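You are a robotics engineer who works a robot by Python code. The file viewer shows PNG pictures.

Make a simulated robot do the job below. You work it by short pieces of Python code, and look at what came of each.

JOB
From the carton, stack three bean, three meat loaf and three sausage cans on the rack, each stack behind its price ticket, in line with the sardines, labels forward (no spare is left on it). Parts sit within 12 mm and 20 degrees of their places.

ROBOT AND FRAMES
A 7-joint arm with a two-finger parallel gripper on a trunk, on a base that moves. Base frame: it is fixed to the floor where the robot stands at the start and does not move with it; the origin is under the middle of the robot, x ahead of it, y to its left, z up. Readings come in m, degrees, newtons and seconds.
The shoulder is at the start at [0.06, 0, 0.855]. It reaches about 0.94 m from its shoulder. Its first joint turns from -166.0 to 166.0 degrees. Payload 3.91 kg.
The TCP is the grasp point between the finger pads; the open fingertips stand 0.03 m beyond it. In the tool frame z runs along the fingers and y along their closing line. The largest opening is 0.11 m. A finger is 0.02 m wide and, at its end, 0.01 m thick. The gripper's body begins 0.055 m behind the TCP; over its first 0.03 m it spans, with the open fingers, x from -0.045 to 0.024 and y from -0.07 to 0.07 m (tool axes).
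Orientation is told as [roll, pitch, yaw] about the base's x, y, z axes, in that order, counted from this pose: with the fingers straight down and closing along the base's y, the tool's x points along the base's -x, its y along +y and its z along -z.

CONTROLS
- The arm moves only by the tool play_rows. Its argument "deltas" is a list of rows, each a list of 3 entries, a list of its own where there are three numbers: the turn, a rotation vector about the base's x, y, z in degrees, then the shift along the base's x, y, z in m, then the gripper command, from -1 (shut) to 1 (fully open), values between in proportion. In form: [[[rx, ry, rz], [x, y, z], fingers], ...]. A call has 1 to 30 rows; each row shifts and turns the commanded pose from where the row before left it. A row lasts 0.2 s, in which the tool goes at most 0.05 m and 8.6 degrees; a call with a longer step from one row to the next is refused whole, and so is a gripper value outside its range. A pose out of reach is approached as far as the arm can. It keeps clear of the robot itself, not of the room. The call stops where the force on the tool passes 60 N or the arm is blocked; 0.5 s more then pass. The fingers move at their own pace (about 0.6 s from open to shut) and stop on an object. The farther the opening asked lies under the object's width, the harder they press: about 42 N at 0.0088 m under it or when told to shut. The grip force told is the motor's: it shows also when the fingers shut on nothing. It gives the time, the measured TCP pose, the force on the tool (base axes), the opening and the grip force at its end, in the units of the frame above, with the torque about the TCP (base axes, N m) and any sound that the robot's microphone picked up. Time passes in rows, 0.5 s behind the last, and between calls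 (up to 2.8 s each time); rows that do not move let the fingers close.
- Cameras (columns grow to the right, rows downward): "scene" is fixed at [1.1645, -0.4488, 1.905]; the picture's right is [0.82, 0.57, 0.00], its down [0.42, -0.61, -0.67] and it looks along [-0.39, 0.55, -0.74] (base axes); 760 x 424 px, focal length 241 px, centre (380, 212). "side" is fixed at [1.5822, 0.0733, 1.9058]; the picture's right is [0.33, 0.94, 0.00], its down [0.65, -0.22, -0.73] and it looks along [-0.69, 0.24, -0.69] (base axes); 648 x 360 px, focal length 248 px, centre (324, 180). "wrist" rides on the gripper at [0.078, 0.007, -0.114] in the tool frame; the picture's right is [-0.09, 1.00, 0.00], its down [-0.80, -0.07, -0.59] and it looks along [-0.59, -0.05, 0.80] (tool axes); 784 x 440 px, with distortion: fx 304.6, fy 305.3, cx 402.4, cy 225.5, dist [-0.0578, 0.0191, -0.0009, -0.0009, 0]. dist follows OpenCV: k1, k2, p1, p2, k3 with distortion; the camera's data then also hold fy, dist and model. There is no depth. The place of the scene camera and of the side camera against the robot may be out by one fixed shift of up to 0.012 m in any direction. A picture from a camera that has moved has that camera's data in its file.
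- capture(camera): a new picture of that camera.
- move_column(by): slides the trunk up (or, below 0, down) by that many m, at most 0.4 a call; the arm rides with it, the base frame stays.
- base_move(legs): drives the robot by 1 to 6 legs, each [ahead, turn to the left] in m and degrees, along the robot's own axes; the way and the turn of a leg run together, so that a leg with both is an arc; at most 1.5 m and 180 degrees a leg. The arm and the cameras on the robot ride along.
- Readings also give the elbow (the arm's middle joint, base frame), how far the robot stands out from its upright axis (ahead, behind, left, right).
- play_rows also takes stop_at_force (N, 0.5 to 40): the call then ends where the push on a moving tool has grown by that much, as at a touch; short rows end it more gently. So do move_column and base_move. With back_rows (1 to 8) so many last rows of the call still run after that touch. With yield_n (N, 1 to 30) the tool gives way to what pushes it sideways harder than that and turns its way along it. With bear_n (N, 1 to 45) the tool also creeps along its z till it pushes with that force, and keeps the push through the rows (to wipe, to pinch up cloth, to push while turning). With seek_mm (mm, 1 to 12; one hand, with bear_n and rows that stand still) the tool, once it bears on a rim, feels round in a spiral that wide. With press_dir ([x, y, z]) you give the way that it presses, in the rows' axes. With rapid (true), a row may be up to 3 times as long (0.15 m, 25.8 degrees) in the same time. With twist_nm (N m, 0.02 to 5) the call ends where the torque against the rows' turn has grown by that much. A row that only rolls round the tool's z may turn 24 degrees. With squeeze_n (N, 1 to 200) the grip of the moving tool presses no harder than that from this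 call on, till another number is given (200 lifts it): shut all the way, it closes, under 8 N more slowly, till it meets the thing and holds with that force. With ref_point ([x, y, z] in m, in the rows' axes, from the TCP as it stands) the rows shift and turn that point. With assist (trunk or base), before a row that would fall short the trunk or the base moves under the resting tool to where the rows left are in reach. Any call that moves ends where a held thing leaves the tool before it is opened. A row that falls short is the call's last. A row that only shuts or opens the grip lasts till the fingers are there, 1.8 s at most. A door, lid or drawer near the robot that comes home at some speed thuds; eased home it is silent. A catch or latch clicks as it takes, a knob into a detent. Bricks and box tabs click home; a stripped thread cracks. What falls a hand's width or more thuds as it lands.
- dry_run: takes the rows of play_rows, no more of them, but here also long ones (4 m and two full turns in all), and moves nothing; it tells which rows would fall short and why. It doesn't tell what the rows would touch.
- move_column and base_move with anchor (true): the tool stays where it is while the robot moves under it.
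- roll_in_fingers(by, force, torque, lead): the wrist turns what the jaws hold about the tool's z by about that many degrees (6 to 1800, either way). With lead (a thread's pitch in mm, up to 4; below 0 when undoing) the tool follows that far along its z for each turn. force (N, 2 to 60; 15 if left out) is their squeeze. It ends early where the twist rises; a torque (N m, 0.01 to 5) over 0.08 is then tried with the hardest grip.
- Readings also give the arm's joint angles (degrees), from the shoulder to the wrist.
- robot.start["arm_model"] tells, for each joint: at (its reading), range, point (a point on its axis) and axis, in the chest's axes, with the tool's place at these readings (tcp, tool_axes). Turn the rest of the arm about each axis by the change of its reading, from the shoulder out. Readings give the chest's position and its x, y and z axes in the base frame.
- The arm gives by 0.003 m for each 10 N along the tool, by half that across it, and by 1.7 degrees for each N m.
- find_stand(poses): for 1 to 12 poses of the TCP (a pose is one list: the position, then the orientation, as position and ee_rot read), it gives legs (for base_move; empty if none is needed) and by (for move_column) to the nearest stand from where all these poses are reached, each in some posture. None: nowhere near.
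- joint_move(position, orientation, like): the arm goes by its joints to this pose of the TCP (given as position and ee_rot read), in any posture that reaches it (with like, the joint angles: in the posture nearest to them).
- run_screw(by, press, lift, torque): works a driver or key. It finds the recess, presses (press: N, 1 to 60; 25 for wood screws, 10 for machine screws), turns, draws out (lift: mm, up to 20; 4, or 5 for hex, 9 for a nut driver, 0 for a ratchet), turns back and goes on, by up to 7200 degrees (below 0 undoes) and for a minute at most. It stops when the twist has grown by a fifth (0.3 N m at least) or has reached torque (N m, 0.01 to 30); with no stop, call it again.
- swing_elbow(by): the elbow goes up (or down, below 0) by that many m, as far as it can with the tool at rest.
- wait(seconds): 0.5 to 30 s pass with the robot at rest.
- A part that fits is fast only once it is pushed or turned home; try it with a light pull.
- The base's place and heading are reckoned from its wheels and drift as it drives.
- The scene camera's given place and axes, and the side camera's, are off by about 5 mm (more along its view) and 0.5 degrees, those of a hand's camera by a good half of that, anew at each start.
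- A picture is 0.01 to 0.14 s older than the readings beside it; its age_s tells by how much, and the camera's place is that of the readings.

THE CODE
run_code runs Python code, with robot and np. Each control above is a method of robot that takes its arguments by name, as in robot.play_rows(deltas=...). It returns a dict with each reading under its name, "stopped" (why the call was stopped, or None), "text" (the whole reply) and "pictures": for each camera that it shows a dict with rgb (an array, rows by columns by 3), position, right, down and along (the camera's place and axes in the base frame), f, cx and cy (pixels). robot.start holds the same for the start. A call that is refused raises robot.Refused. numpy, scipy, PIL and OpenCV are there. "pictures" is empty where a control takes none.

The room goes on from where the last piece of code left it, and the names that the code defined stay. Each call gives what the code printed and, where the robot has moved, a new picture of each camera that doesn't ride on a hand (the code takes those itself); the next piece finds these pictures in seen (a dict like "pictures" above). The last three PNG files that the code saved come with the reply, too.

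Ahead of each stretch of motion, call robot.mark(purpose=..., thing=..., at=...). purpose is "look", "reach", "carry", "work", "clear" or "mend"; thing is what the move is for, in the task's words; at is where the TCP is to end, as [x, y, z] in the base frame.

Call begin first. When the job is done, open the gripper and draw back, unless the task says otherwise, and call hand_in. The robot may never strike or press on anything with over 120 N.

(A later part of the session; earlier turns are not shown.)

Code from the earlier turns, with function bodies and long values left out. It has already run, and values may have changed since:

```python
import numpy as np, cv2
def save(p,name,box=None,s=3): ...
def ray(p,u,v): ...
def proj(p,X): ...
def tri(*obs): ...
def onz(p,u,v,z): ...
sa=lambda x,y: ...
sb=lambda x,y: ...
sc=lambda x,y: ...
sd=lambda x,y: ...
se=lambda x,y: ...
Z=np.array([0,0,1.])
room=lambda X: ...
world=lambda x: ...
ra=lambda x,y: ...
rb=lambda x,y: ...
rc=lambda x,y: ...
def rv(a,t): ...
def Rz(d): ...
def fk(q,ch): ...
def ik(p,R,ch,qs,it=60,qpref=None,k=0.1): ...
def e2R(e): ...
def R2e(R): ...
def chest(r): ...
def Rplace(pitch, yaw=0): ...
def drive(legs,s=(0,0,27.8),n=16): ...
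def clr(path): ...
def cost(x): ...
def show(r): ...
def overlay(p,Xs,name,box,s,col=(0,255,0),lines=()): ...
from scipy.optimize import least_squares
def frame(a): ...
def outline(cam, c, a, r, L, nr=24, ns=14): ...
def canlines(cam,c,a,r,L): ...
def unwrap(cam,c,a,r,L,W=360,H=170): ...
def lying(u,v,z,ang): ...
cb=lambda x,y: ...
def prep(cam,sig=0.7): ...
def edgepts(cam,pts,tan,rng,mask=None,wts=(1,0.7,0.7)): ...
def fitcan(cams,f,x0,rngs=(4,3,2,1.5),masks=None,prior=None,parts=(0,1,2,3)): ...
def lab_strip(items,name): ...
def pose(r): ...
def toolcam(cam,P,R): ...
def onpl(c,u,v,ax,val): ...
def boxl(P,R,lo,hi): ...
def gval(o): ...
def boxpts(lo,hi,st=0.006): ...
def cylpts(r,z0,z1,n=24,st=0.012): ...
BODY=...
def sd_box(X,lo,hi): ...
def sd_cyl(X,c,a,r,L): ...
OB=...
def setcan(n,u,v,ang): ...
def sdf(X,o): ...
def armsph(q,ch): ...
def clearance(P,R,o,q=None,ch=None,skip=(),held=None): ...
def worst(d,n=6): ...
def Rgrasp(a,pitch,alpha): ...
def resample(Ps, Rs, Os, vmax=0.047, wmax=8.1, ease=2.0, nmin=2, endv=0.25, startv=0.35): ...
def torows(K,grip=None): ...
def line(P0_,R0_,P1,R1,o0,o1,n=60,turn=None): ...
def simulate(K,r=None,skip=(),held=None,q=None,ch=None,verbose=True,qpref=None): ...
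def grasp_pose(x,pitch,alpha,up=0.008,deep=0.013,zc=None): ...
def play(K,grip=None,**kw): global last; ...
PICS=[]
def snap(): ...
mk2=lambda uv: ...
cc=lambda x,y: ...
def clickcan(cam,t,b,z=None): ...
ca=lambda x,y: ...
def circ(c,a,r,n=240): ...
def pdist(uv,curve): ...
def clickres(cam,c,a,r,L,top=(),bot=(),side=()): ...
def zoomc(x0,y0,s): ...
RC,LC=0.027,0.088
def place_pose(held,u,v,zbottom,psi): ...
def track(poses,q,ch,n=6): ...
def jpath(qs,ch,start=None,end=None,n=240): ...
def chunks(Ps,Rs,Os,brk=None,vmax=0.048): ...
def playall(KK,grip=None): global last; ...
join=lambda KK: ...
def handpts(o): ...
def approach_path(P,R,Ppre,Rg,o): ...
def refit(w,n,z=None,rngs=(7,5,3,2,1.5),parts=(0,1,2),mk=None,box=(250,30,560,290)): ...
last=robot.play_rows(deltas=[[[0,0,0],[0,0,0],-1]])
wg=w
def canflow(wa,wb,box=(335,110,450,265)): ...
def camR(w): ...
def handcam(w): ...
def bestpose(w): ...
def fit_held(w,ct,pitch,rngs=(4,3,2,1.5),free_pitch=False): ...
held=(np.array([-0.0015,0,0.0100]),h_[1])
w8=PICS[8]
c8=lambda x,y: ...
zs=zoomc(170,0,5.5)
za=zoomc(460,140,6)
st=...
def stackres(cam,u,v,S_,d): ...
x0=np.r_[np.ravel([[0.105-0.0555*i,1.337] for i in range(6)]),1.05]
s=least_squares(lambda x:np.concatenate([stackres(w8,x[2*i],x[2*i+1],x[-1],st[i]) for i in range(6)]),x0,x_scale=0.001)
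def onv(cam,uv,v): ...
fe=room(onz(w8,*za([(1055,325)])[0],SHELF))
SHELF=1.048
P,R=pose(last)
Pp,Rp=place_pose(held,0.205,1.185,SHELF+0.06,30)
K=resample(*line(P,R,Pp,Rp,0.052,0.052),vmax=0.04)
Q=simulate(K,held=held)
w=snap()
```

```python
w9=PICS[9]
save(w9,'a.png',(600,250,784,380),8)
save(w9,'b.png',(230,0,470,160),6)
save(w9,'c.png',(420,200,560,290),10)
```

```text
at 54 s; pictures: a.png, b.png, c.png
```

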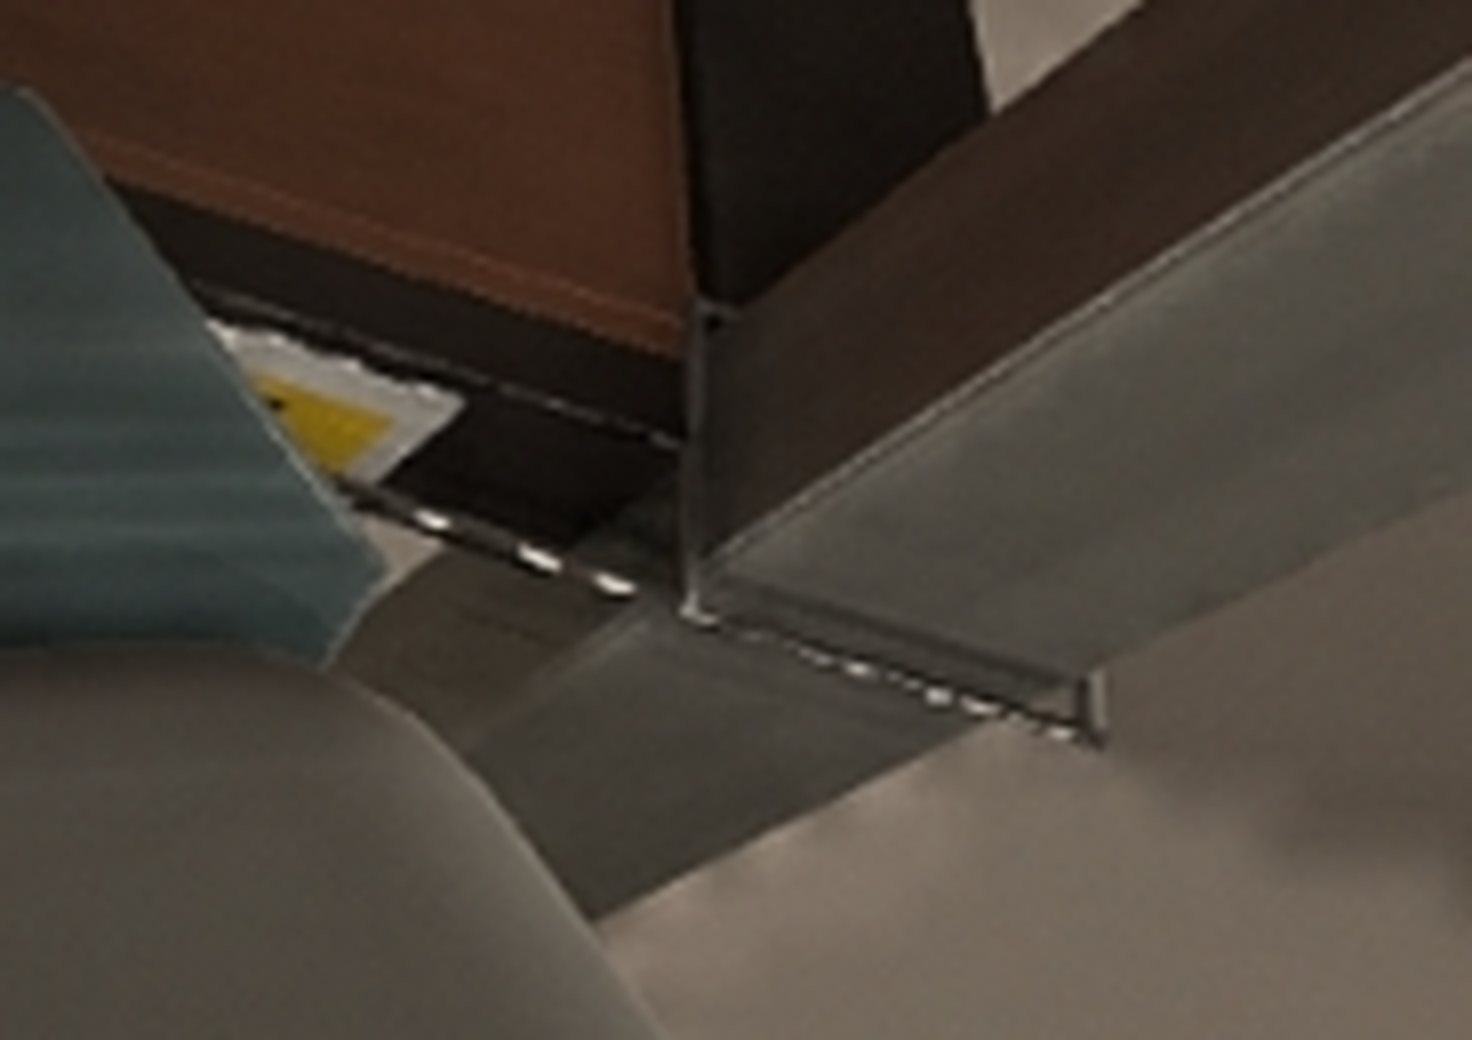

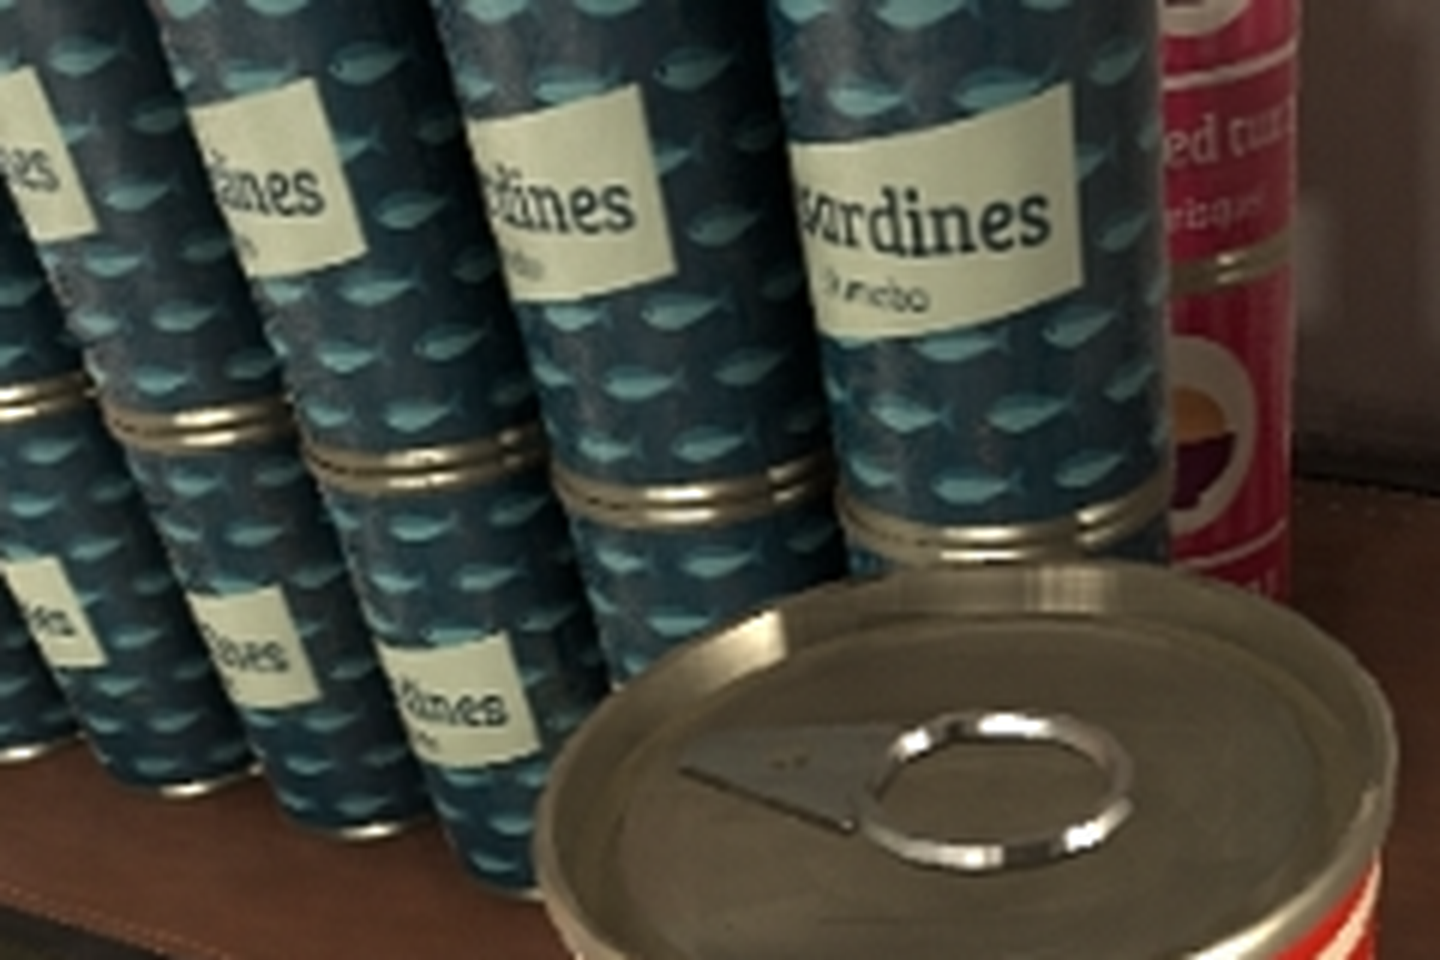

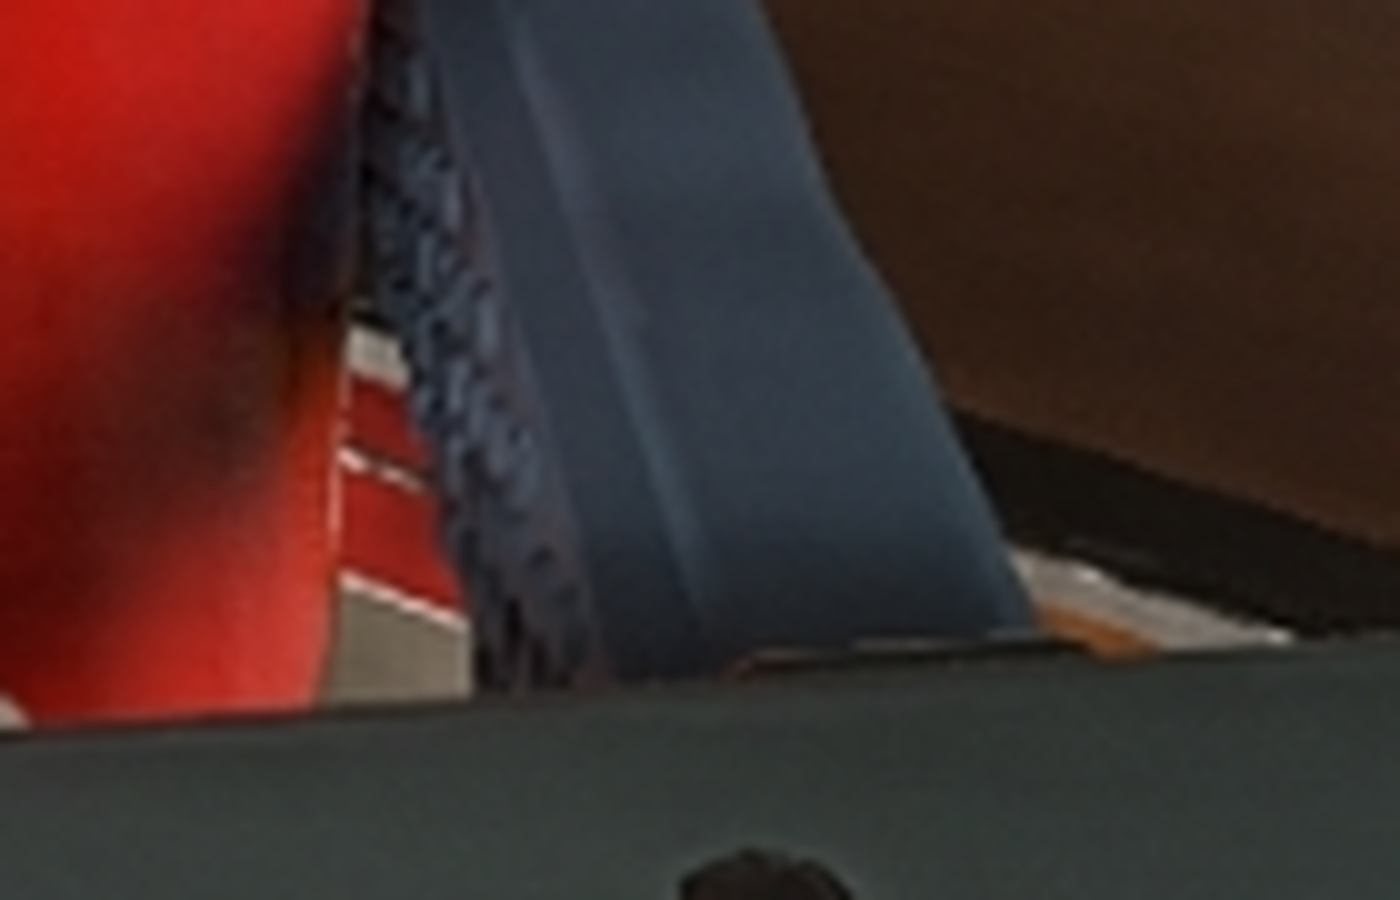

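```python
za9=zoomc(600,250,8);zs9=zoomc(230,0,6);zc9=zoomc(420,200,10)
def T2(a,b):
    X,e=tri((w8,*a),(w9,*b));return room(X),round(e*1000,1)
print('yellow TR',*T2(za([(935,412)])[0],za9([(392,420)])[0]))
print('holder TR',*T2(za([(972,392)])[0],za9([(467,400)])[0]))
print('wire corner',*T2(za([(1267,470)])[0],za9([(1103,742)])[0]))
print('wire corner2',*T2(za([(1082,457)])[0],za9([(692,612)])[0]))
print('back corner',*T2((1187/2,174/2),(1344/2,231/2)))
for a,b in [((1385,177),(1070,85)),((1391,310),(1083,283)),((1058,200),(637,85)),((1078,328),(677,271)),((773,212),(315,78)),((810,338),(368,254)),((680,611),(280,587)),((712,698),(320,696))]:
    print('label corner',*T2(zs([a])[0],zs9([b])[0]))
st9={0:dict(s1=zs9([(860,522),(1000,546),(1140,512)]),side=zs9([(1160,50),(1165,250),(1170,450),(778,50),(805,250),(832,450)])),1:dict(s1=zs9([(575,492),(700,503),(810,473)])),2:dict(s1=zs9([(330,465),(430,468),(520,447)]),s0=zs9([(490,892),(525,897)])),3:dict(s1=zs9([(130,425),(210,426),(275,410)]),s0=zs9([(300,825),(360,840),(420,822)])),4:dict(s0=zs9([(130,785),(185,796),(240,783)]))}
x0=np.r_[s.x]
s2=least_squares(lambda x:np.concatenate([stackres(w8,x[2*i],x[2*i+1],x[-1],st[i]) for i in range(6)]+[stackres(w9,x[2*i],x[2*i+1],x[-1],st9[i]) for i in range(5)]),x0,x_scale=0.001);print(s2.x[:-1].reshape(-1,2),s2.x[-1],np.sqrt(np.mean(s2.fun**2)))
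print('red sliver',[onv(w9,p,1.272) for p in zc9([(350,378),(405,392),(345,565),(465,615),(1040,608),(1150,650)])])
ch=chest(last);qn=np.radians(last['joint angles'])
def swivel_family(P,R,ch,q,n=14,step=0.12):
    out=[]
    q,e=ik(P,R,ch,q)
    for sgn in (-1,1):
        qq=q.copy();prev=None;o=[]
        for i in range(n):
            Pq,RR,pts,axs=fk(qq,ch);J=np.vstack([np.cross(axs,Pq-pts).T,axs.T]);nv=np.linalg.svd(J)[2][-1]
            if prev is None: nv*=sgn*np.sign(nv[0])
            elif nv@prev<0:nv=-nv
            prev=nv;qq,e=ik(P,R,ch,qq+nv*step*3)
            if e>1e-3:break
            o.append(qq)
        out=o[::-1]+[q] if sgn<0 else out+o
    return out
Pf,Rf=place_pose(held,0.186,1.352,SHELF,37)
for seed in ([100,8,0,111,-150,20,-20],[100,8,0,111,10,-15,-170]):
  print()
  for q in swivel_family(Pf,Rf,ch,np.radians(seed),n=9): print(np.degrees(q).round(),room(fk(q,ch)[2][3]).round(3),worst({k:v for k,v in clearance(Pf,Rf,0.066,q,ch).items() if k[1]=='arm'},2))
```

```text
yellow TR [0.3529 1.2618 1.0448] 0.5
holder TR [0.3567 1.2624 1.0501] 0.2
wire corner [0.3996 1.2493 1.0514] 0.1
wire corner2 [0.3727 1.2493 1.0496] 0.9
back corner [0.3715 1.5424 1.0499] 0.9
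label corner [0.1296 1.3313 1.193 ] 0.7
label corner [0.13   1.3308 1.1699] 0.6
label corner [0.069  1.3204 1.1934] 0.6
label corner [0.0684 1.3214 1.1698] 0.7
label corner [0.0096 1.3187 1.1929] 0.7
label corner [0.0114 1.3167 1.1698] 0.8
label corner [-0.0455  1.3197  1.1058] 0.8
label corner [-0.0441  1.3179  1.0837] 0.5
[[ 0.1052  1.3475]
 [ 0.0488  1.3444]
 [-0.0059  1.3419]
 [-0.0639  1.3451]
 [-0.1195  1.3439]
 [-0.1778  1.3416]] 1.0470014130040874 0.7986838926924261
red sliver [array([0.1983, 1.272 , 1.0274]), array([0.2039, 1.272 , 1.0282]), array([0.1993, 1.272 , 0.9974]), array([0.2124, 1.272 , 0.9966]), array([0.2633, 1.272 , 1.0291]), array([0.2729, 1.272 , 1.0286])]

[ 146.   12.   42.  111. -164.   20.  -22.] [0.537 0.954 1.281] [('post/arm', 34), ('shelf/arm', 58)]
[ 146.   12.   42.  111. -164.   20.  -22.] [0.537 0.954 1.281] [('post/arm', 34), ('shelf/arm', 58)]
[ 146.   12.   42.  111. -164.   20.  -22.] [0.537 0.954 1.281] [('post/arm', 34), ('shelf/arm', 58)]
[ 146.   12.   42.  111. -164.   20.  -22.] [0.537 0.954 1.281] [('post/arm', 34), ('shelf/arm', 58)]
[ 146.   12.   42.  111. -164.   20.  -22.] [0.537 0.954 1.281] [('post/arm', 34), ('shelf/arm', 58)]
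[ 146.   12.   42.  111. -164.   20.  -22.] [0.537 0.954 1.281] [('post/arm', 34), ('shelf/arm', 58)]
[ 146.   12.   42.  111. -164.   20.  -22.] [0.537 0.954 1.281] [('post/arm', 34), ('shelf/arm', 58)]
[ 146.   12.   42.  111. -164.   20.  -22.] [0.537 0.954 1.281] [('post/arm', 34), ('shelf/arm', 58)]
[ 146.   12.   42.  111. -164.   20.  -22.] [0.537 0.954 1.281] [('post/arm', 34), ('shelf/arm', 58)]
[ 146.   12.   41.  111. -164.   20.  -22.] [0.537 0.954 1.281] [('post/arm', 34), ('shelf/arm', 58)]
[ 156.   14.   54.  111. -157.   21.  -32.] [0.552 0.967 1.278] [('post/arm', 36), ('shelf/arm', 56)]
[ 164.   18.   64.  111. -150.   23.  -43.] [0.57  0.985 1.271] [('post/arm', 39), ('shelf/arm', 55)]
[ 164.   18.   64.  111. -150.   23.  -43.] [0.57  0.985 1.271] [('post/arm', 39), ('shelf/arm', 55)]
[ 164.   18.   64.  111. -150.   23.  -43.] [0.57  0.985 1.271] [('post/arm', 39), ('shelf/arm', 55)]
[ 164.   18.   64.  111. -150.   23.  -43.] [0.57  0.985 1.271] [('post/arm', 39), ('shelf/arm', 55)]
[ 164.   18.   64.  111. -150.   23.  -43.] [0.57  0.985 1.271] [('post/arm', 39), ('shelf/arm', 55)]
[ 164.   18.   64.  111. -150.   23.  -43.] [0.57  0.985 1.271] [('post/arm', 39), ('shelf/arm', 55)]
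[ 164.   18.   64.  111. -150.   23.  -43.] [0.57  0.985 1.271] [('post/arm', 39), ('shelf/arm', 55)]
[ 164.   18.   64.  111. -150.   23.  -43.] [0.57  0.985 1.271] [('post/arm', 39), ('shelf/arm', 55)]

[  51.   67. -108.  111.  -47.  -61.  -75.] [0.216 0.851 1.076] [('post/arm', 51), ('shelf/arm', 56)]
[  47.   55. -101.  111.  -49.  -52.  -85.] [0.253 0.837 1.139] [('post/arm', 55), ('shelf/arm', 58)]
[ 45.  43. -93. 111. -49. -42. -97.] [0.3   0.837 1.193] [('post/arm', 52), ('shelf/arm', 60)]
[  45.   33.  -85.  111.  -46.  -34. -109.] [0.35  0.847 1.232] [('post/arm', 47), ('shelf/arm', 63)]
[  48.   24.  -76.  111.  -40.  -28. -122.] [0.393 0.863 1.257] [('post/arm', 42), ('shelf/arm', 67)]
[  54.   18.  -66.  111.  -33.  -24. -135.] [0.426 0.878 1.27 ] [('post/arm', 38), ('shelf/arm', 71)]
[  62.   14.  -54.  111.  -25.  -21. -147.] [0.451 0.892 1.277] [('post/arm', 35), ('shelf/arm', 73)]
[  73.   12.  -42.  111.  -18.  -20. -156.] [0.468 0.903 1.281] [('post/arm', 33), ('shelf/arm', 72)]
[  84.   10.  -28.  111.  -12.  -19. -165.] [0.482 0.912 1.283] [('post/arm', 32), ('shelf/arm', 69)]
[  97.    9.  -14.  111.   -6.  -19. -172.] [0.493 0.919 1.284] [('post/arm', 32), ('shelf/arm', 66)]
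[  97.    9.  -14.  111.   -6.  -19. -172.] [0.493 0.919 1.284] [('post/arm', 32), ('shelf/arm', 66)]
[  97.    9.  -14.  111.   -6.  -19. -172.] [0.493 0.919 1.284] [('post/arm', 32), ('shelf/arm', 66)]
[  97.    9.  -14.  111.   -6.  -19. -172.] [0.493 0.919 1.284] [('post/arm', 32), ('shelf/arm', 66)]
[  97.    9.  -14.  111.   -6.  -19. -172.] [0.493 0.919 1.284] [('post/arm', 32), ('shelf/arm', 66)]
[  97.    9.  -14.  111.   -6.  -19. -172.] [0.493 0.919 1.284] [('post/arm', 32), ('shelf/arm', 66)]
[  97.    9.  -14.  111.   -6.  -19. -172.] [0.493 0.919 1.284] [('post/arm', 32), ('shelf/arm', 66)]
[  97.    9.  -14.  111.   -6.  -19. -172.] [0.493 0.919 1.284] [('post/arm', 32), ('shelf/arm', 66)]
[  97.    9.  -14.  111.   -6.  -19. -172.] [0.493 0.919 1.284] [('post/arm', 32), ('shelf/arm', 66)]
[  97.    9.  -14.  111.   -6.  -19. -172.] [0.493 0.919 1.284] [('post/arm', 32), ('shelf/arm', 66)]
at 54 s; pictures: none, as the robot has not moved
```

```python
SHELF=1.049
TGT={'red':(0.185,1.347),'orange':(0.253,1.348),'yellow':(0.321,1.3495)}
OB['shelf']=('b',(-1.5,1.245,1.0),(0.40,1.58,SHELF+0.002));OB['post']=('b',(0.373,1.254,0),(0.401,1.283,2.2))
OB['sardend']=('c',np.array([0.1055,1.347,SHELF+LC]),Z,RC,2*LC)
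P,R=pose(last)
for hgt in (0.06,0.08,0.10):
  for psi in (34,38,42):
    Pf,Rf=place_pose(held,*TGT['red'],SHELF+hgt,psi)
    K2=resample(*line(P,R,Pf,Rf,0.052,0.052),vmax=0.02);Q=simulate(K2,held=held,verbose=False)
    print(hgt,psi,Q[-1].round(),'j5',Q[:,4].round(),'j6',Q[:,5].round())
```

```text
0.06 34 [  86.    6.  -23.  105. -164.    9.  -13.] j5 [-106. -107. -109. -112. -115. -119. -125. -131. -141. -153. -161. -164.] j6 [33. 32. 30. 27. 24. 21. 18. 15. 12. 10.  9.  9.]
0.06 38 [ 145.    7.   39.  105. -164.    9.  -20.] j5 [-106. -107. -109. -113. -118. -124. -132. -145. -163. -164. -164. -164.] j6 [33. 32. 29. 25. 22. 18. 15. 12. 10. 10. 10.  9.]
0.06 42 [ 164.   46.  109.  102. -164.  -26.  -42.] j5 [-106. -107. -110. -115. -121. -129. -142. -162. -164. -164. -135. -164.] j6 [ 33.  31.  28.  24.  20.  17.  13.  11.  10.   9.  10. -26.]
0.08 34 [  87.    5.  -22.  103. -154.    6.  -23.] j5 [-106. -106. -108. -110. -113. -116. -119. -124. -131. -142. -151. -154.] j6 [33. 32. 30. 26. 23. 20. 17. 14. 11.  8.  7.  6.]
0.08 38 [ 141.    6.   34.  103. -164.    6.  -19.] j5 [-106. -107. -108. -112. -115. -120. -126. -137. -155. -164. -164. -164.] j6 [33. 32. 29. 25. 21. 18. 14. 11.  8.  7.  6.  6.]
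0.08 42 [ 164.   64.  140.   86. -164. -104.   11.] j5 [-106. -107. -109. -113. -118. -125. -136. -155. -164. -164. -164. -164.] j6 [  33.   31.   28.   24.   20.   16.   12.    9.    7.    6. -113. -104.]
0.1 34 [  85.    5.  -24.  100. -132.    4.  -45.] j5 [-106. -106. -107. -109. -110. -112. -113. -115. -118. -124. -130. -132.] j6 [33. 32. 29. 26. 23. 20. 16. 13.  9.  6.  4.  4.]
0.1 38 [ 134.    5.   26.  100. -164.    3.  -18.] j5 [-106. -106. -108. -110. -112. -115. -119. -126. -142. -164. -164. -164.] j6 [33. 31. 29. 25. 21. 17. 13. 10.  6.  4.  3.  3.]
0.1 42 [ 164.   57.  135.   71. -164. -108.    0.] j5 [-106. -107. -108. -111. -115. -120. -128. -145. -164. -164. -164. -164.] j6 [  33.   31.   28.   24.   19.   15.   11.    7.    5.    3. -114. -108.]
at 54 s; pictures: none, as the robot has not moved
```

```python
for hgt,psi in ((0.06,34),(0.07,36),(0.07,39),(0.0,34)):
    Pf,Rf=place_pose(held,*TGT['red'],SHELF+hgt,psi)
    K2=resample(*line(P,R,Pf,Rf,0.052,0.052),vmax=0.03)
    print(hgt,psi,robot.dry_run(deltas=torows(K2,-1))['text'])
hc=handcam(w9);lab_strip([('held',hc,held[0],held[1])],'b.png')
a_,e1_,e2_=frame(held[1]);print(e1_,e2_)
```

```text
0.06 34 every row is in reach
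0.07 36 every row is in reach
0.07 39 every row is in reach
0.0 34 every row is in reach
[0.2079 0.     0.9782] [ 0. -1.  0.]
at 54 s; pictures: scene, side, b.png
```

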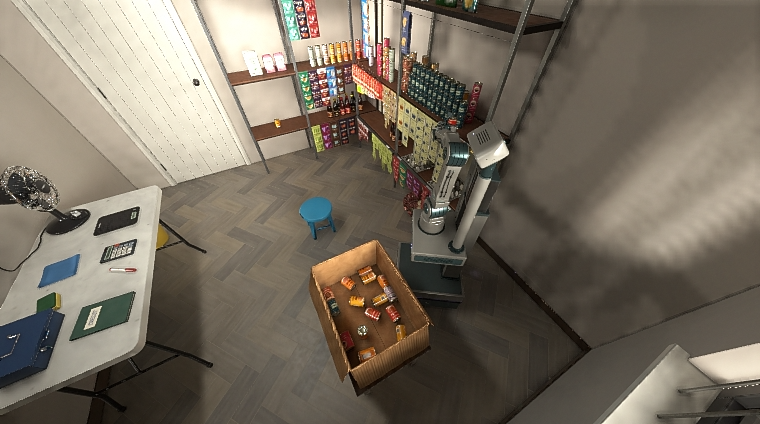

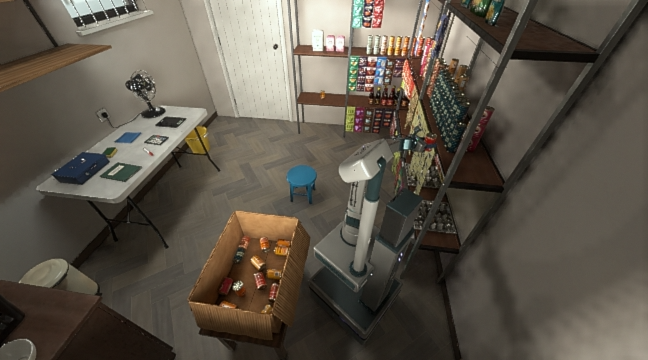

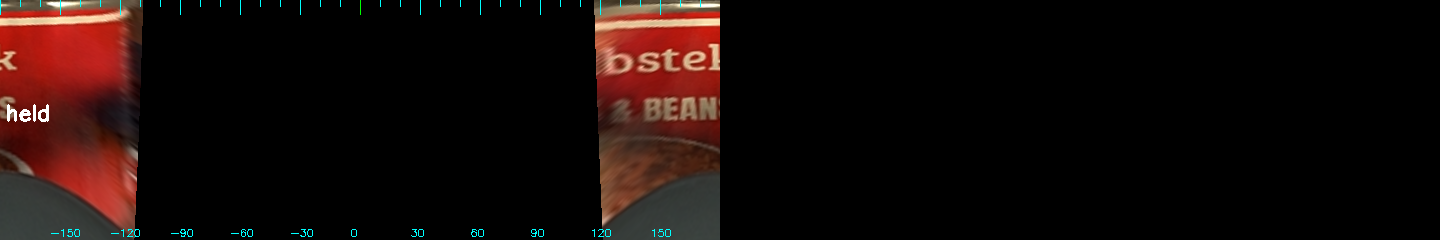

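```python
Pf,Rf=place_pose(held,*TGT['red'],SHELF+0.06,36)
K2=resample(*line(P,R,Pf,Rf,0.052,0.052),vmax=0.025)
play(K2,-1)
w=snap();Pb,Rb=bestpose(w);print('can centre',room(Pb+Rb@held[0]),'axis',room(Rb@held[1]))
L=[circ(world([0.1055,1.347,SHELF+k*LC]),Z,RC) for k in (0,1,2)]+[circ(world([*TGT[k],SHELF]),Z,RC) for k in TGT]
overlay(w,[],'c.png',(0,0,784,440),2,lines=L);print(canflow(wg,w))
```

```text
t 56.6 stopped None room pos [0.1907 1.3385 1.1589] rot [-1.0, 78.0, -82.6] F [-0.4, 0.8, -2.1] open 0.0521 41.7
  q [114.2, 5.3, 6.4, 105.3, -165.1, 8.8, -14.7] elbow [0.5221 0.9067 1.2884] base [0.9496, 0.5164, -151.6] chest [0.5953 0.8988 0.9148]
  > joints allow a turn about the tool's z of: [220.0, -150.0]
  err mm [ 0.2 -0.8  2.4] deg 0.27
pic 10
can centre [0.1847 1.346  1.1561] axis [0.0027 0.0017 1.    ]
[(0.0, -0.25, 0.85), (0.0, -0.25, 0.81)]
at 57 s; pictures: scene, side, c.png
```

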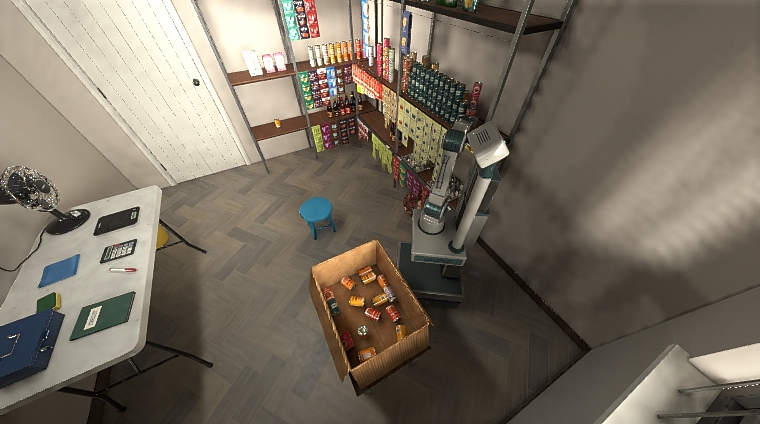

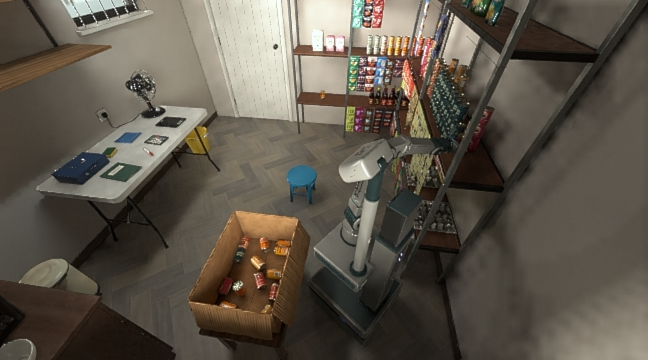

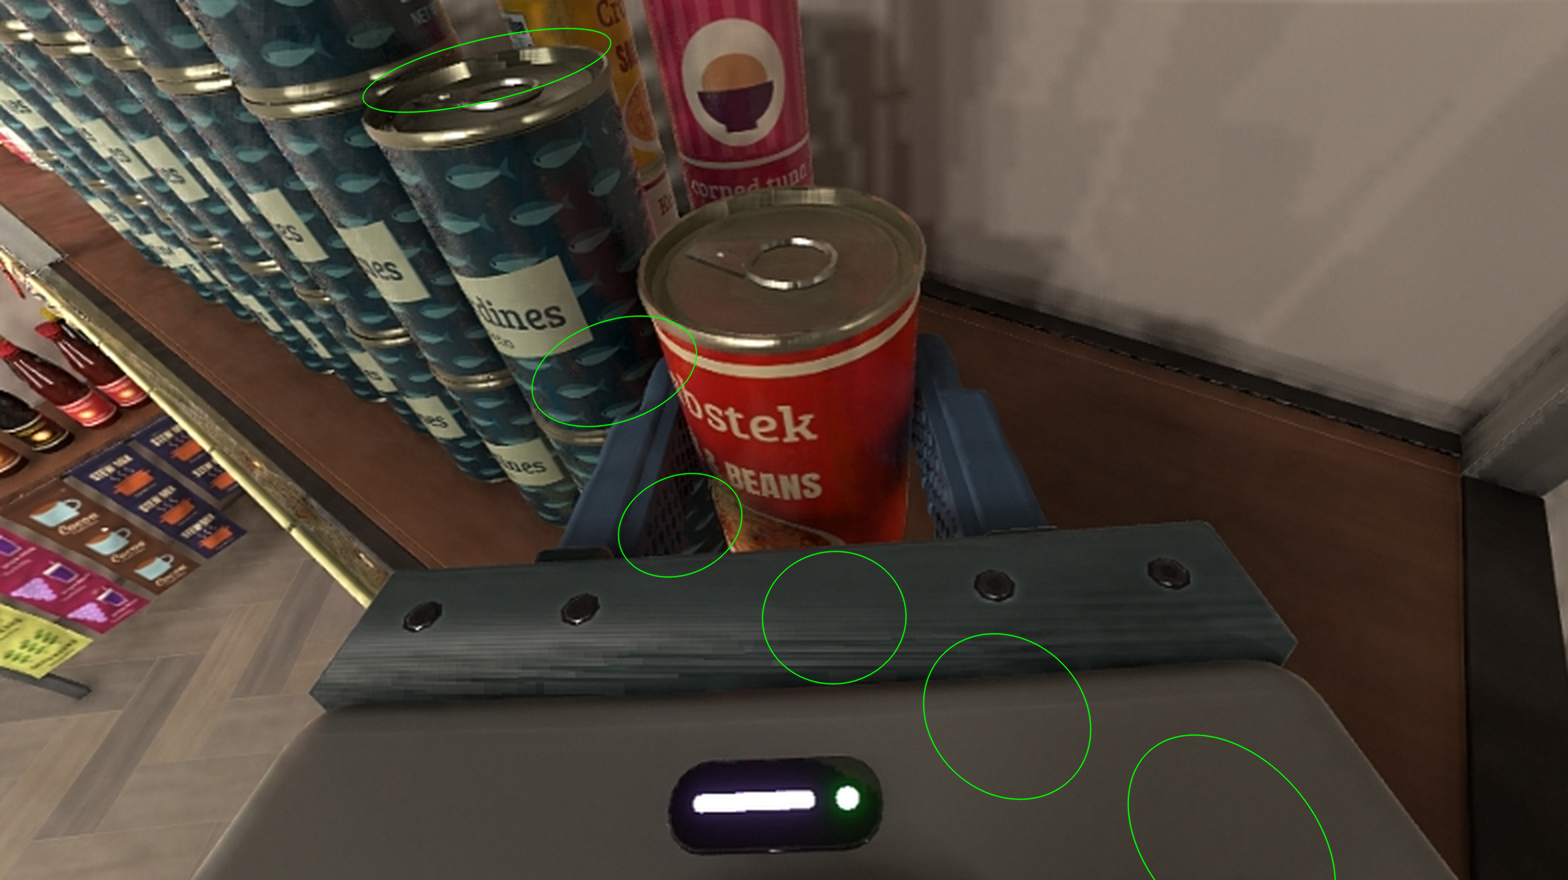

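```python
w10=PICS[10];z10=zoomc(100,0,5.5)
save(w10,'a.png',(100,0,380,240),5.5)
c10=lambda x,y:(x/2-.25,y/2-.25)
for a,b,c_ in [((1385,177),(1070,85),(557,257)),((1391,310),(1083,283),(592,342)),((1058,200),(637,85),(384,221)),((1078,328),(677,271),(429,292)),((773,212),(315,78),(279,189)),((810,338),(368,254),(327,253))]:
    X,e=tri((w8,*zs([a])[0]),(w9,*zs9([b])[0]),(w10,*c10(*c_)));print(room(X),round(e*1000,1))
```

```text
[0.1301 1.3305 1.1929] 1.0
[0.1307 1.3296 1.1699] 1.2
[0.0692 1.3203 1.1933] 0.8
[0.0689 1.3205 1.1702] 0.8
[0.0116 1.3162 1.1935] 1.0
[0.0117 1.3161 1.1703] 1.1
at 57 s; pictures: a.png
```

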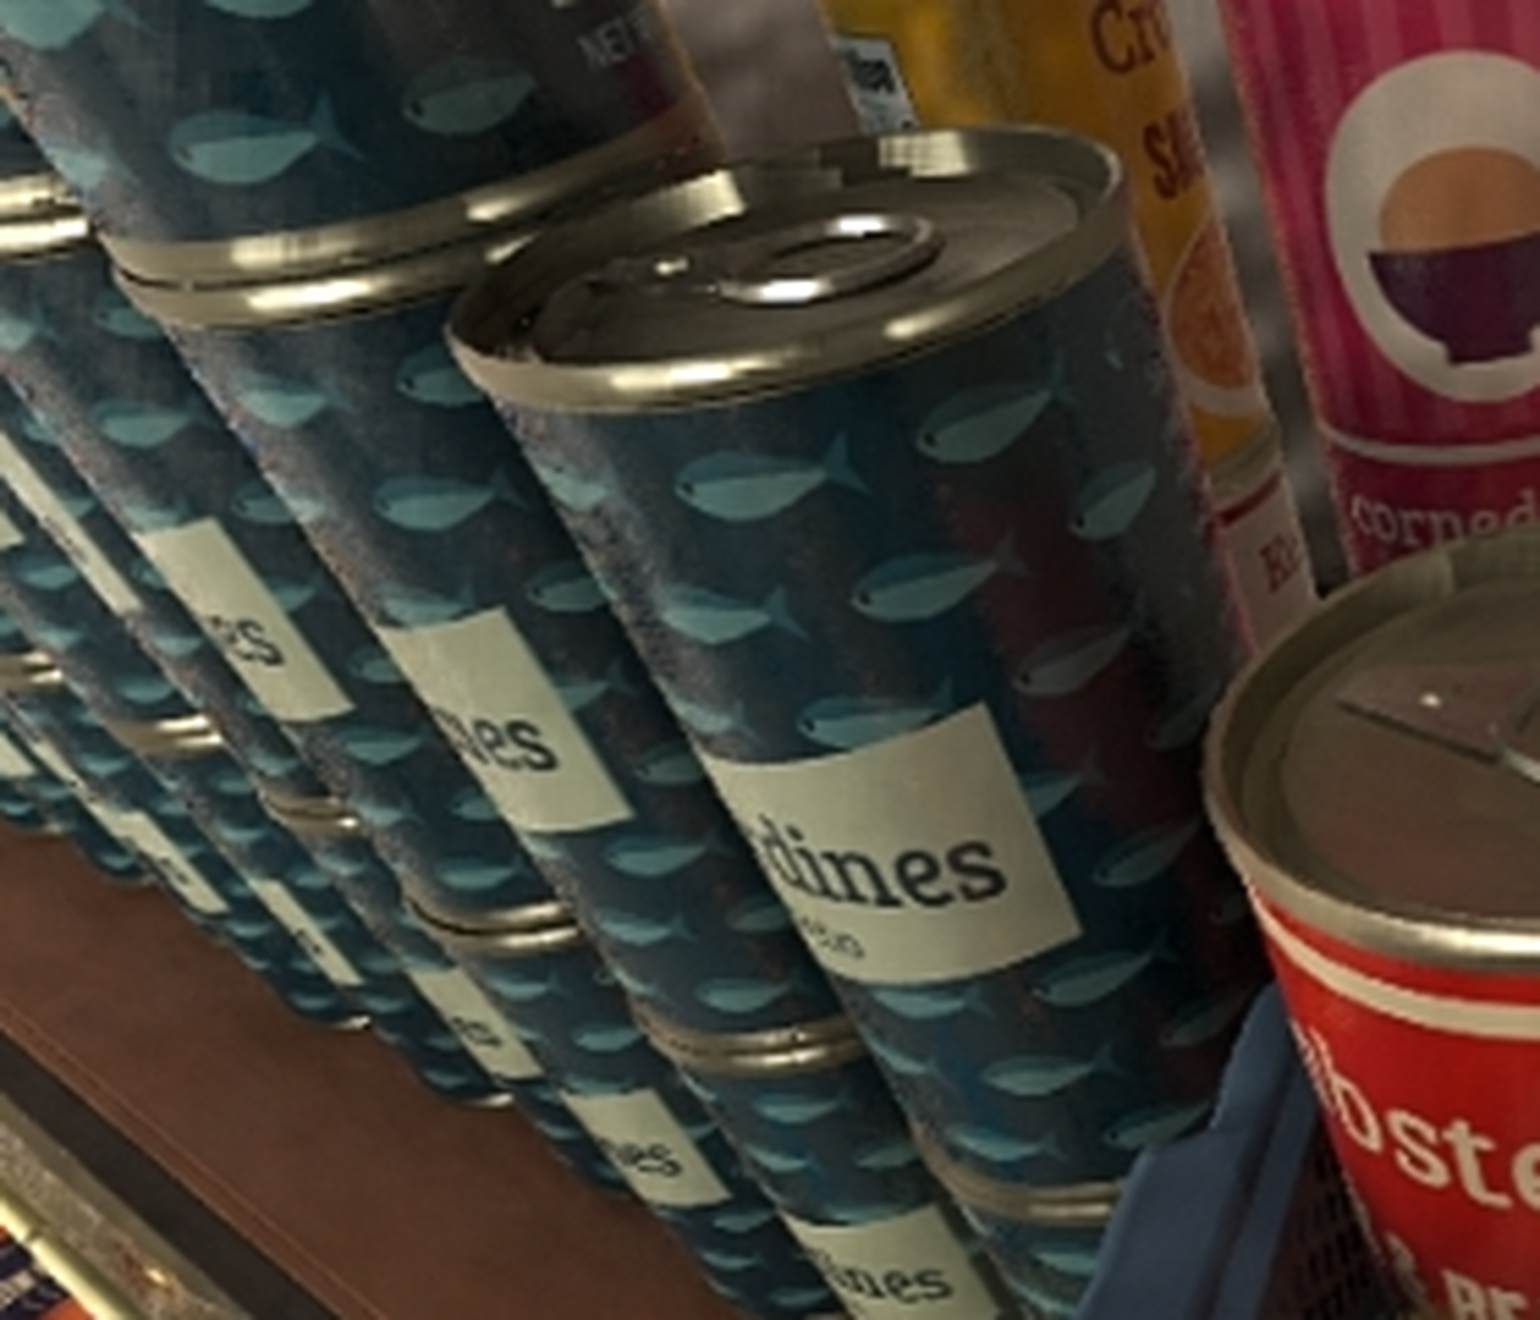

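```python
st10={0:dict(top=z10([(445,325),(520,255),(700,175),(950,126),(1090,135),(1118,170),(650,372),(900,316)]),s1=z10([(950,1172),(1030,1204),(1100,1200)]),side=z10([(520,440),(700,750),(880,1060),(1150,270),(1215,510),(1250,650)])),
      1:dict(s2=z10([(130,277),(230,292),(380,268),(480,232)]),s1=z10([(660,1032),(750,1054),(840,1038)]),side=z10([(200,385),(385,635),(580,915)])),
      2:dict(s1=z10([(425,915),(490,935),(560,922)]),s2=z10([(10,215),(60,205)]))}
def stackres2(cam,u,v,S_,r,L_,d):
    R=[]
    for k,h in (('s0',0),('s1',L_),('s2',2*L_),('top',2*L_)):
        if d.get(k):R.append(pdist(np.array(d[k]),proj(cam,circ(world([u,v,S_+h]),Z,r))))
    if d.get('side'):R.append(clickres(cam,world([u,v,S_+L_]),Z,r,2*L_,side=d['side']))
    return np.concatenate(R)
f=lambda x:np.concatenate([stackres2(cam,x[2*i],x[2*i+1],*x[-3:],D_[i]) for cam,D_ in ((w8,st),(w9,st9),(w10,st10)) for i in D_])
s3=least_squares(f,np.r_[s2.x,RC,LC],x_scale=0.001,loss='soft_l1');print(s3.x[:-3].reshape(-1,2),s3.x[-3:],np.sqrt(np.mean(s3.fun**2)))
```

```text
[[ 0.1076  1.3435]
 [ 0.0513  1.3402]
 [-0.0046  1.3379]
 [-0.0617  1.3423]
 [-0.1165  1.3412]
 [-0.1749  1.3385]] [1.0491 0.0263 0.0867] 0.9574764992943263
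at 57 s; pictures: none, as the robot has not moved
```

```python
RC,LC=0.0266,0.087
TGT={'red':(0.185,1.345),'orange':(0.253,1.346),'yellow':(0.321,1.347)}
OB['sardend']=('c',np.array([0.1076,1.3435,SHELF+LC]),Z,RC,2*LC)
last=robot.move_column(by=-0.072,stop_at_force=4);show(last)
w=snap();Pb,Rb=bestpose(w);print('can centre',room(Pb+Rb@held[0]),'axis',room(Rb@held[1]),canflow(wg,w),last['moment'])
save(w,'c.png',None,2)
```

```text
t 61.3 stopped the force on the tool changed by as much as was asked; the commanded pose is now the measured one room pos [0.1906 1.3385 1.0931] rot [-1.8, 78.1, -83.6] F [0.1, 0.2, -0.6] open 0.0521 42.1
  q [117.2, 5.3, 9.6, 105.3, -164.3, 9.2, -15.5] elbow [0.521  0.91   1.2232] base [0.9496, 0.5164, -151.6] chest [0.5961 0.8991 0.8476]
  > stopped: the force on the tool changed by as much as was asked; the commanded pose is now the measured one
pic 11
can centre [0.1841 1.3462 1.0899] axis [0.0069 0.0012 1.    ] [(0.0, -0.25, 0.85), (0.0, -0.5, 0.73)] [-0.07, 0.04, 0.02]
at 61 s; pictures: scene, side, c.png
```

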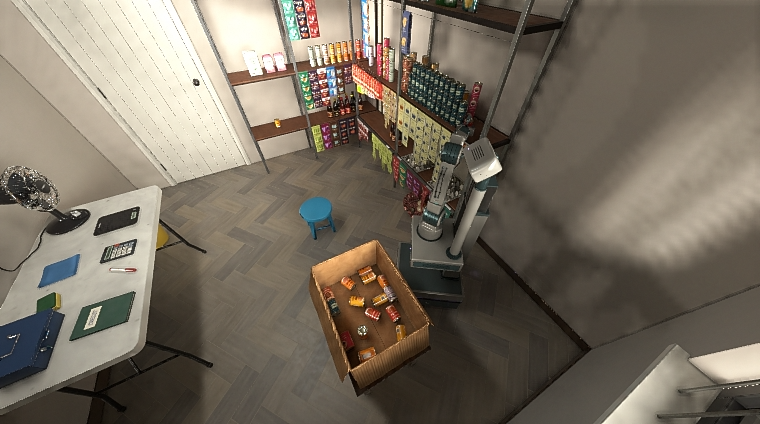

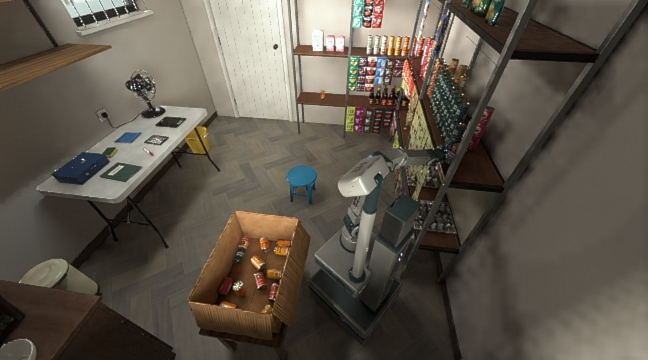

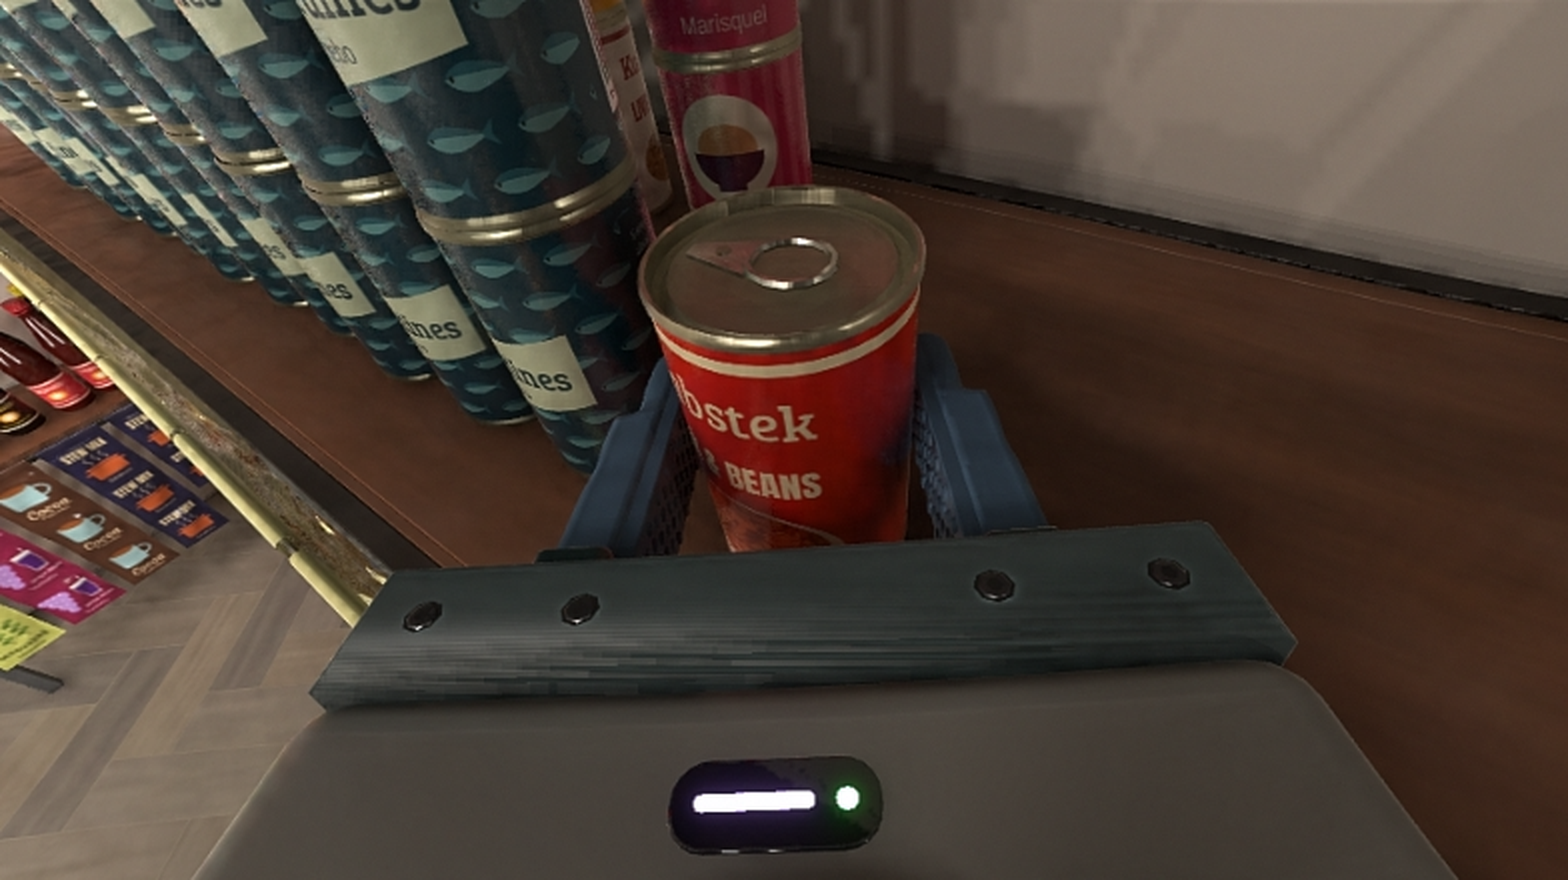

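```python
TIP=0.029
def handpts(o):
    f=np.vstack([boxpts((-0.01,o/2,-0.003),(0.01,o/2+0.0095,TIP),0.004),boxpts((-0.01,o/2,-0.055),(0.01,o/2+0.0142,-0.003),0.005)])
    return dict(BODY,fing=np.vstack([f,f*[1,-1,1]]))
SHELF=1.0465
OB['shelf']=('b',(-1.5,1.245,1.0),(0.40,1.58,1.050))
def bez(ctrl,n=80):
    from math import comb
    c=np.array(ctrl,float);t=np.linspace(0,1,n)[:,None];m=len(c)-1
    return sum(comb(m,i)*t**i*(1-t)**(m-i)*c[i] for i in range(m+1))
def psi_of(R): 
    y=room(R[:,1]);return np.degrees(np.arctan2(-y[1],-y[0])) if y[0]<0 else np.degrees(np.arctan2(y[1],y[0]))
def retreat_path(P,R,held,o,end,dpsi,straight=0.04,rise=0.004,early=0.0):
    # path of the point where the can's middle was; turn about the vertical through that point
    c0=P+R@(held[0]*[1,0,1]);d=R[:,2]*[1,1,0];d/=np.linalg.norm(d)
    c1=c0-Rz(early/2)@d*straight+Z*rise;e=world(end)
    A=np.linspace(c0,c1,25);B=bez([c1,c1+(c1-c0)/straight*0.04,e-(e-c1)*[0.2,0.3,0.3],e],70)[1:]
    ang=np.r_[np.linspace(0,early,25),early+(dpsi-early)*(lambda t:t*t*(3-2*t) if early==0 else t)(np.linspace(0,1,70))[1:]]
    Cs=np.vstack([A,B]);Rs=[Rz(a)@R for a in ang];Ps=[c-R_@(held[0]*[1,0,1]) for c,R_ in zip(Cs,Rs)]
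    return np.array(Ps),np.array(Rs),np.full(len(Ps),o),np.r_[np.full(25,0.016),np.linspace(0.016,0.045,20),np.full(49,0.045)]
P,R=bestpose(PICS[-1]);sl=world([-0.003,0,0])
OB['R1']=('c',room(P+sl+R@held[0]),Z,RC,LC)
Ps,Rs,Os,vm=retreat_path(P+sl,R,held,0.064,[0.17,1.12,1.17],-30,early=-8)
K=resample(Ps,Rs,Os,vmax=vm);Q=simulate(K);print(Q.round())
```

```text
rows 10 ik err 0.0 q end [ 84.  -2.  17. 100. -79.  72. -85.] max step [ 6.  2.  5.  4. 16. 12. 14.] 
   clear [('sardend/fing', 1), ('R1/fing', 5), ('shelf/box', 11), ('shelf/j7', 23), ('shelf/fing', 27), ('shelf/rail', 31), ('R1/rail', 32), ('post/arm', 35)]
[[ 116.    6.    8.  105. -162.    9.  -18.]
 [ 111.    5.    4.  106. -154.   10.  -25.]
 [ 105.    3.   -1.  107. -140.   11.  -37.]
 [ 101.    1.   -3.  109. -125.   15.  -52.]
 [  99.   -1.   -3.  111. -114.   19.  -61.]
 [  96.   -3.    0.  112. -101.   28.  -71.]
 [  93.   -5.    5.  111.  -91.   39.  -78.]
 [  90.   -5.    9.  109.  -85.   50.  -81.]
 [  86.   -4.   14.  105.  -81.   62.  -83.]
 [  84.   -3.   16.  102.  -80.   69.  -84.]
 [  84.   -2.   17.  100.  -79.   72.  -85.]]
at 61 s; pictures: none, as the robot has not moved
```

```python
sl=world([-0.0025,0,0]);OB['R1']=('c',room(P+sl+R@held[0]),Z,RC,LC)
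Ps,Rs,Os,vm=retreat_path(P+sl,R,held,0.059,[0.17,1.12,1.17],-30,early=-6)
K=resample(Ps,Rs,Os,vmax=vm);Q=simulate(K)
last=robot.play_rows(deltas=[[[0,0,0],sl.tolist(),-1]])
robot.mark(purpose='clear',thing='bean can',at=Ps[-1].tolist())
last=robot.play_rows(deltas=[[[0,0,0],[0,0,0],gval(0.059)]]);show(last)
assert last['opening']>0.057
play(K)
w=snap()
L=[circ(world([0.1076,1.3435,1.049+k*LC]),Z,RC) for k in (0,1,2)]+[circ(world([*TGT[k],1.049]),Z,RC) for k in TGT]
overlay(w,[],'c.png',(0,0,784,440),2,lines=L);
```

```text
rows 10 ik err 0.0 q end [ 87.  -2.  21. 100. -79.  72. -85.] max step [ 5.  3.  5.  4. 16. 12. 13.] 
   clear [('R1/fing', 3), ('sardend/fing', 4), ('shelf/box', 11), ('shelf/j7', 23), ('shelf/fing', 27), ('shelf/rail', 31), ('R1/rail', 32), ('post/arm', 35)]
t 62.5 stopped None room pos [0.1882 1.3384 1.0937] rot [-1.6, 78.2, -83.2] F [-0.1, -0.2, -0.5] open 0.0592 0.0
  q [116.1, 5.5, 8.7, 105.0, -162.6, 9.1, -17.2] elbow [0.5228 0.9126 1.2241] base [0.9496, 0.5164, -151.6] chest [0.5961 0.8991 0.8476]
  > mean force: [-0.22, 0.31, -0.98]
  > joints allow a turn about the tool's z of: [230.0, -150.0]
t 64.9 stopped None room pos [0.1722 1.1105 1.1723] rot [0.0, 77.9, -111.8] F [0.5, -0.1, 0.1] open 0.0592 0.0
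  q [86.0, -2.3, 19.7, 100.6, -79.2, 72.5, -84.9] elbow [0.5375 0.8462 1.2286] base [0.9496, 0.5164, -151.6] chest [0.5961 0.8991 0.8476]
  > joints allow a turn about the tool's z of: [250.0, -80.0]
  err mm [ 1.2 -0.1 -1.2] deg 0.45
pic 12
at 65 s; pictures: scene, side, c.png
```

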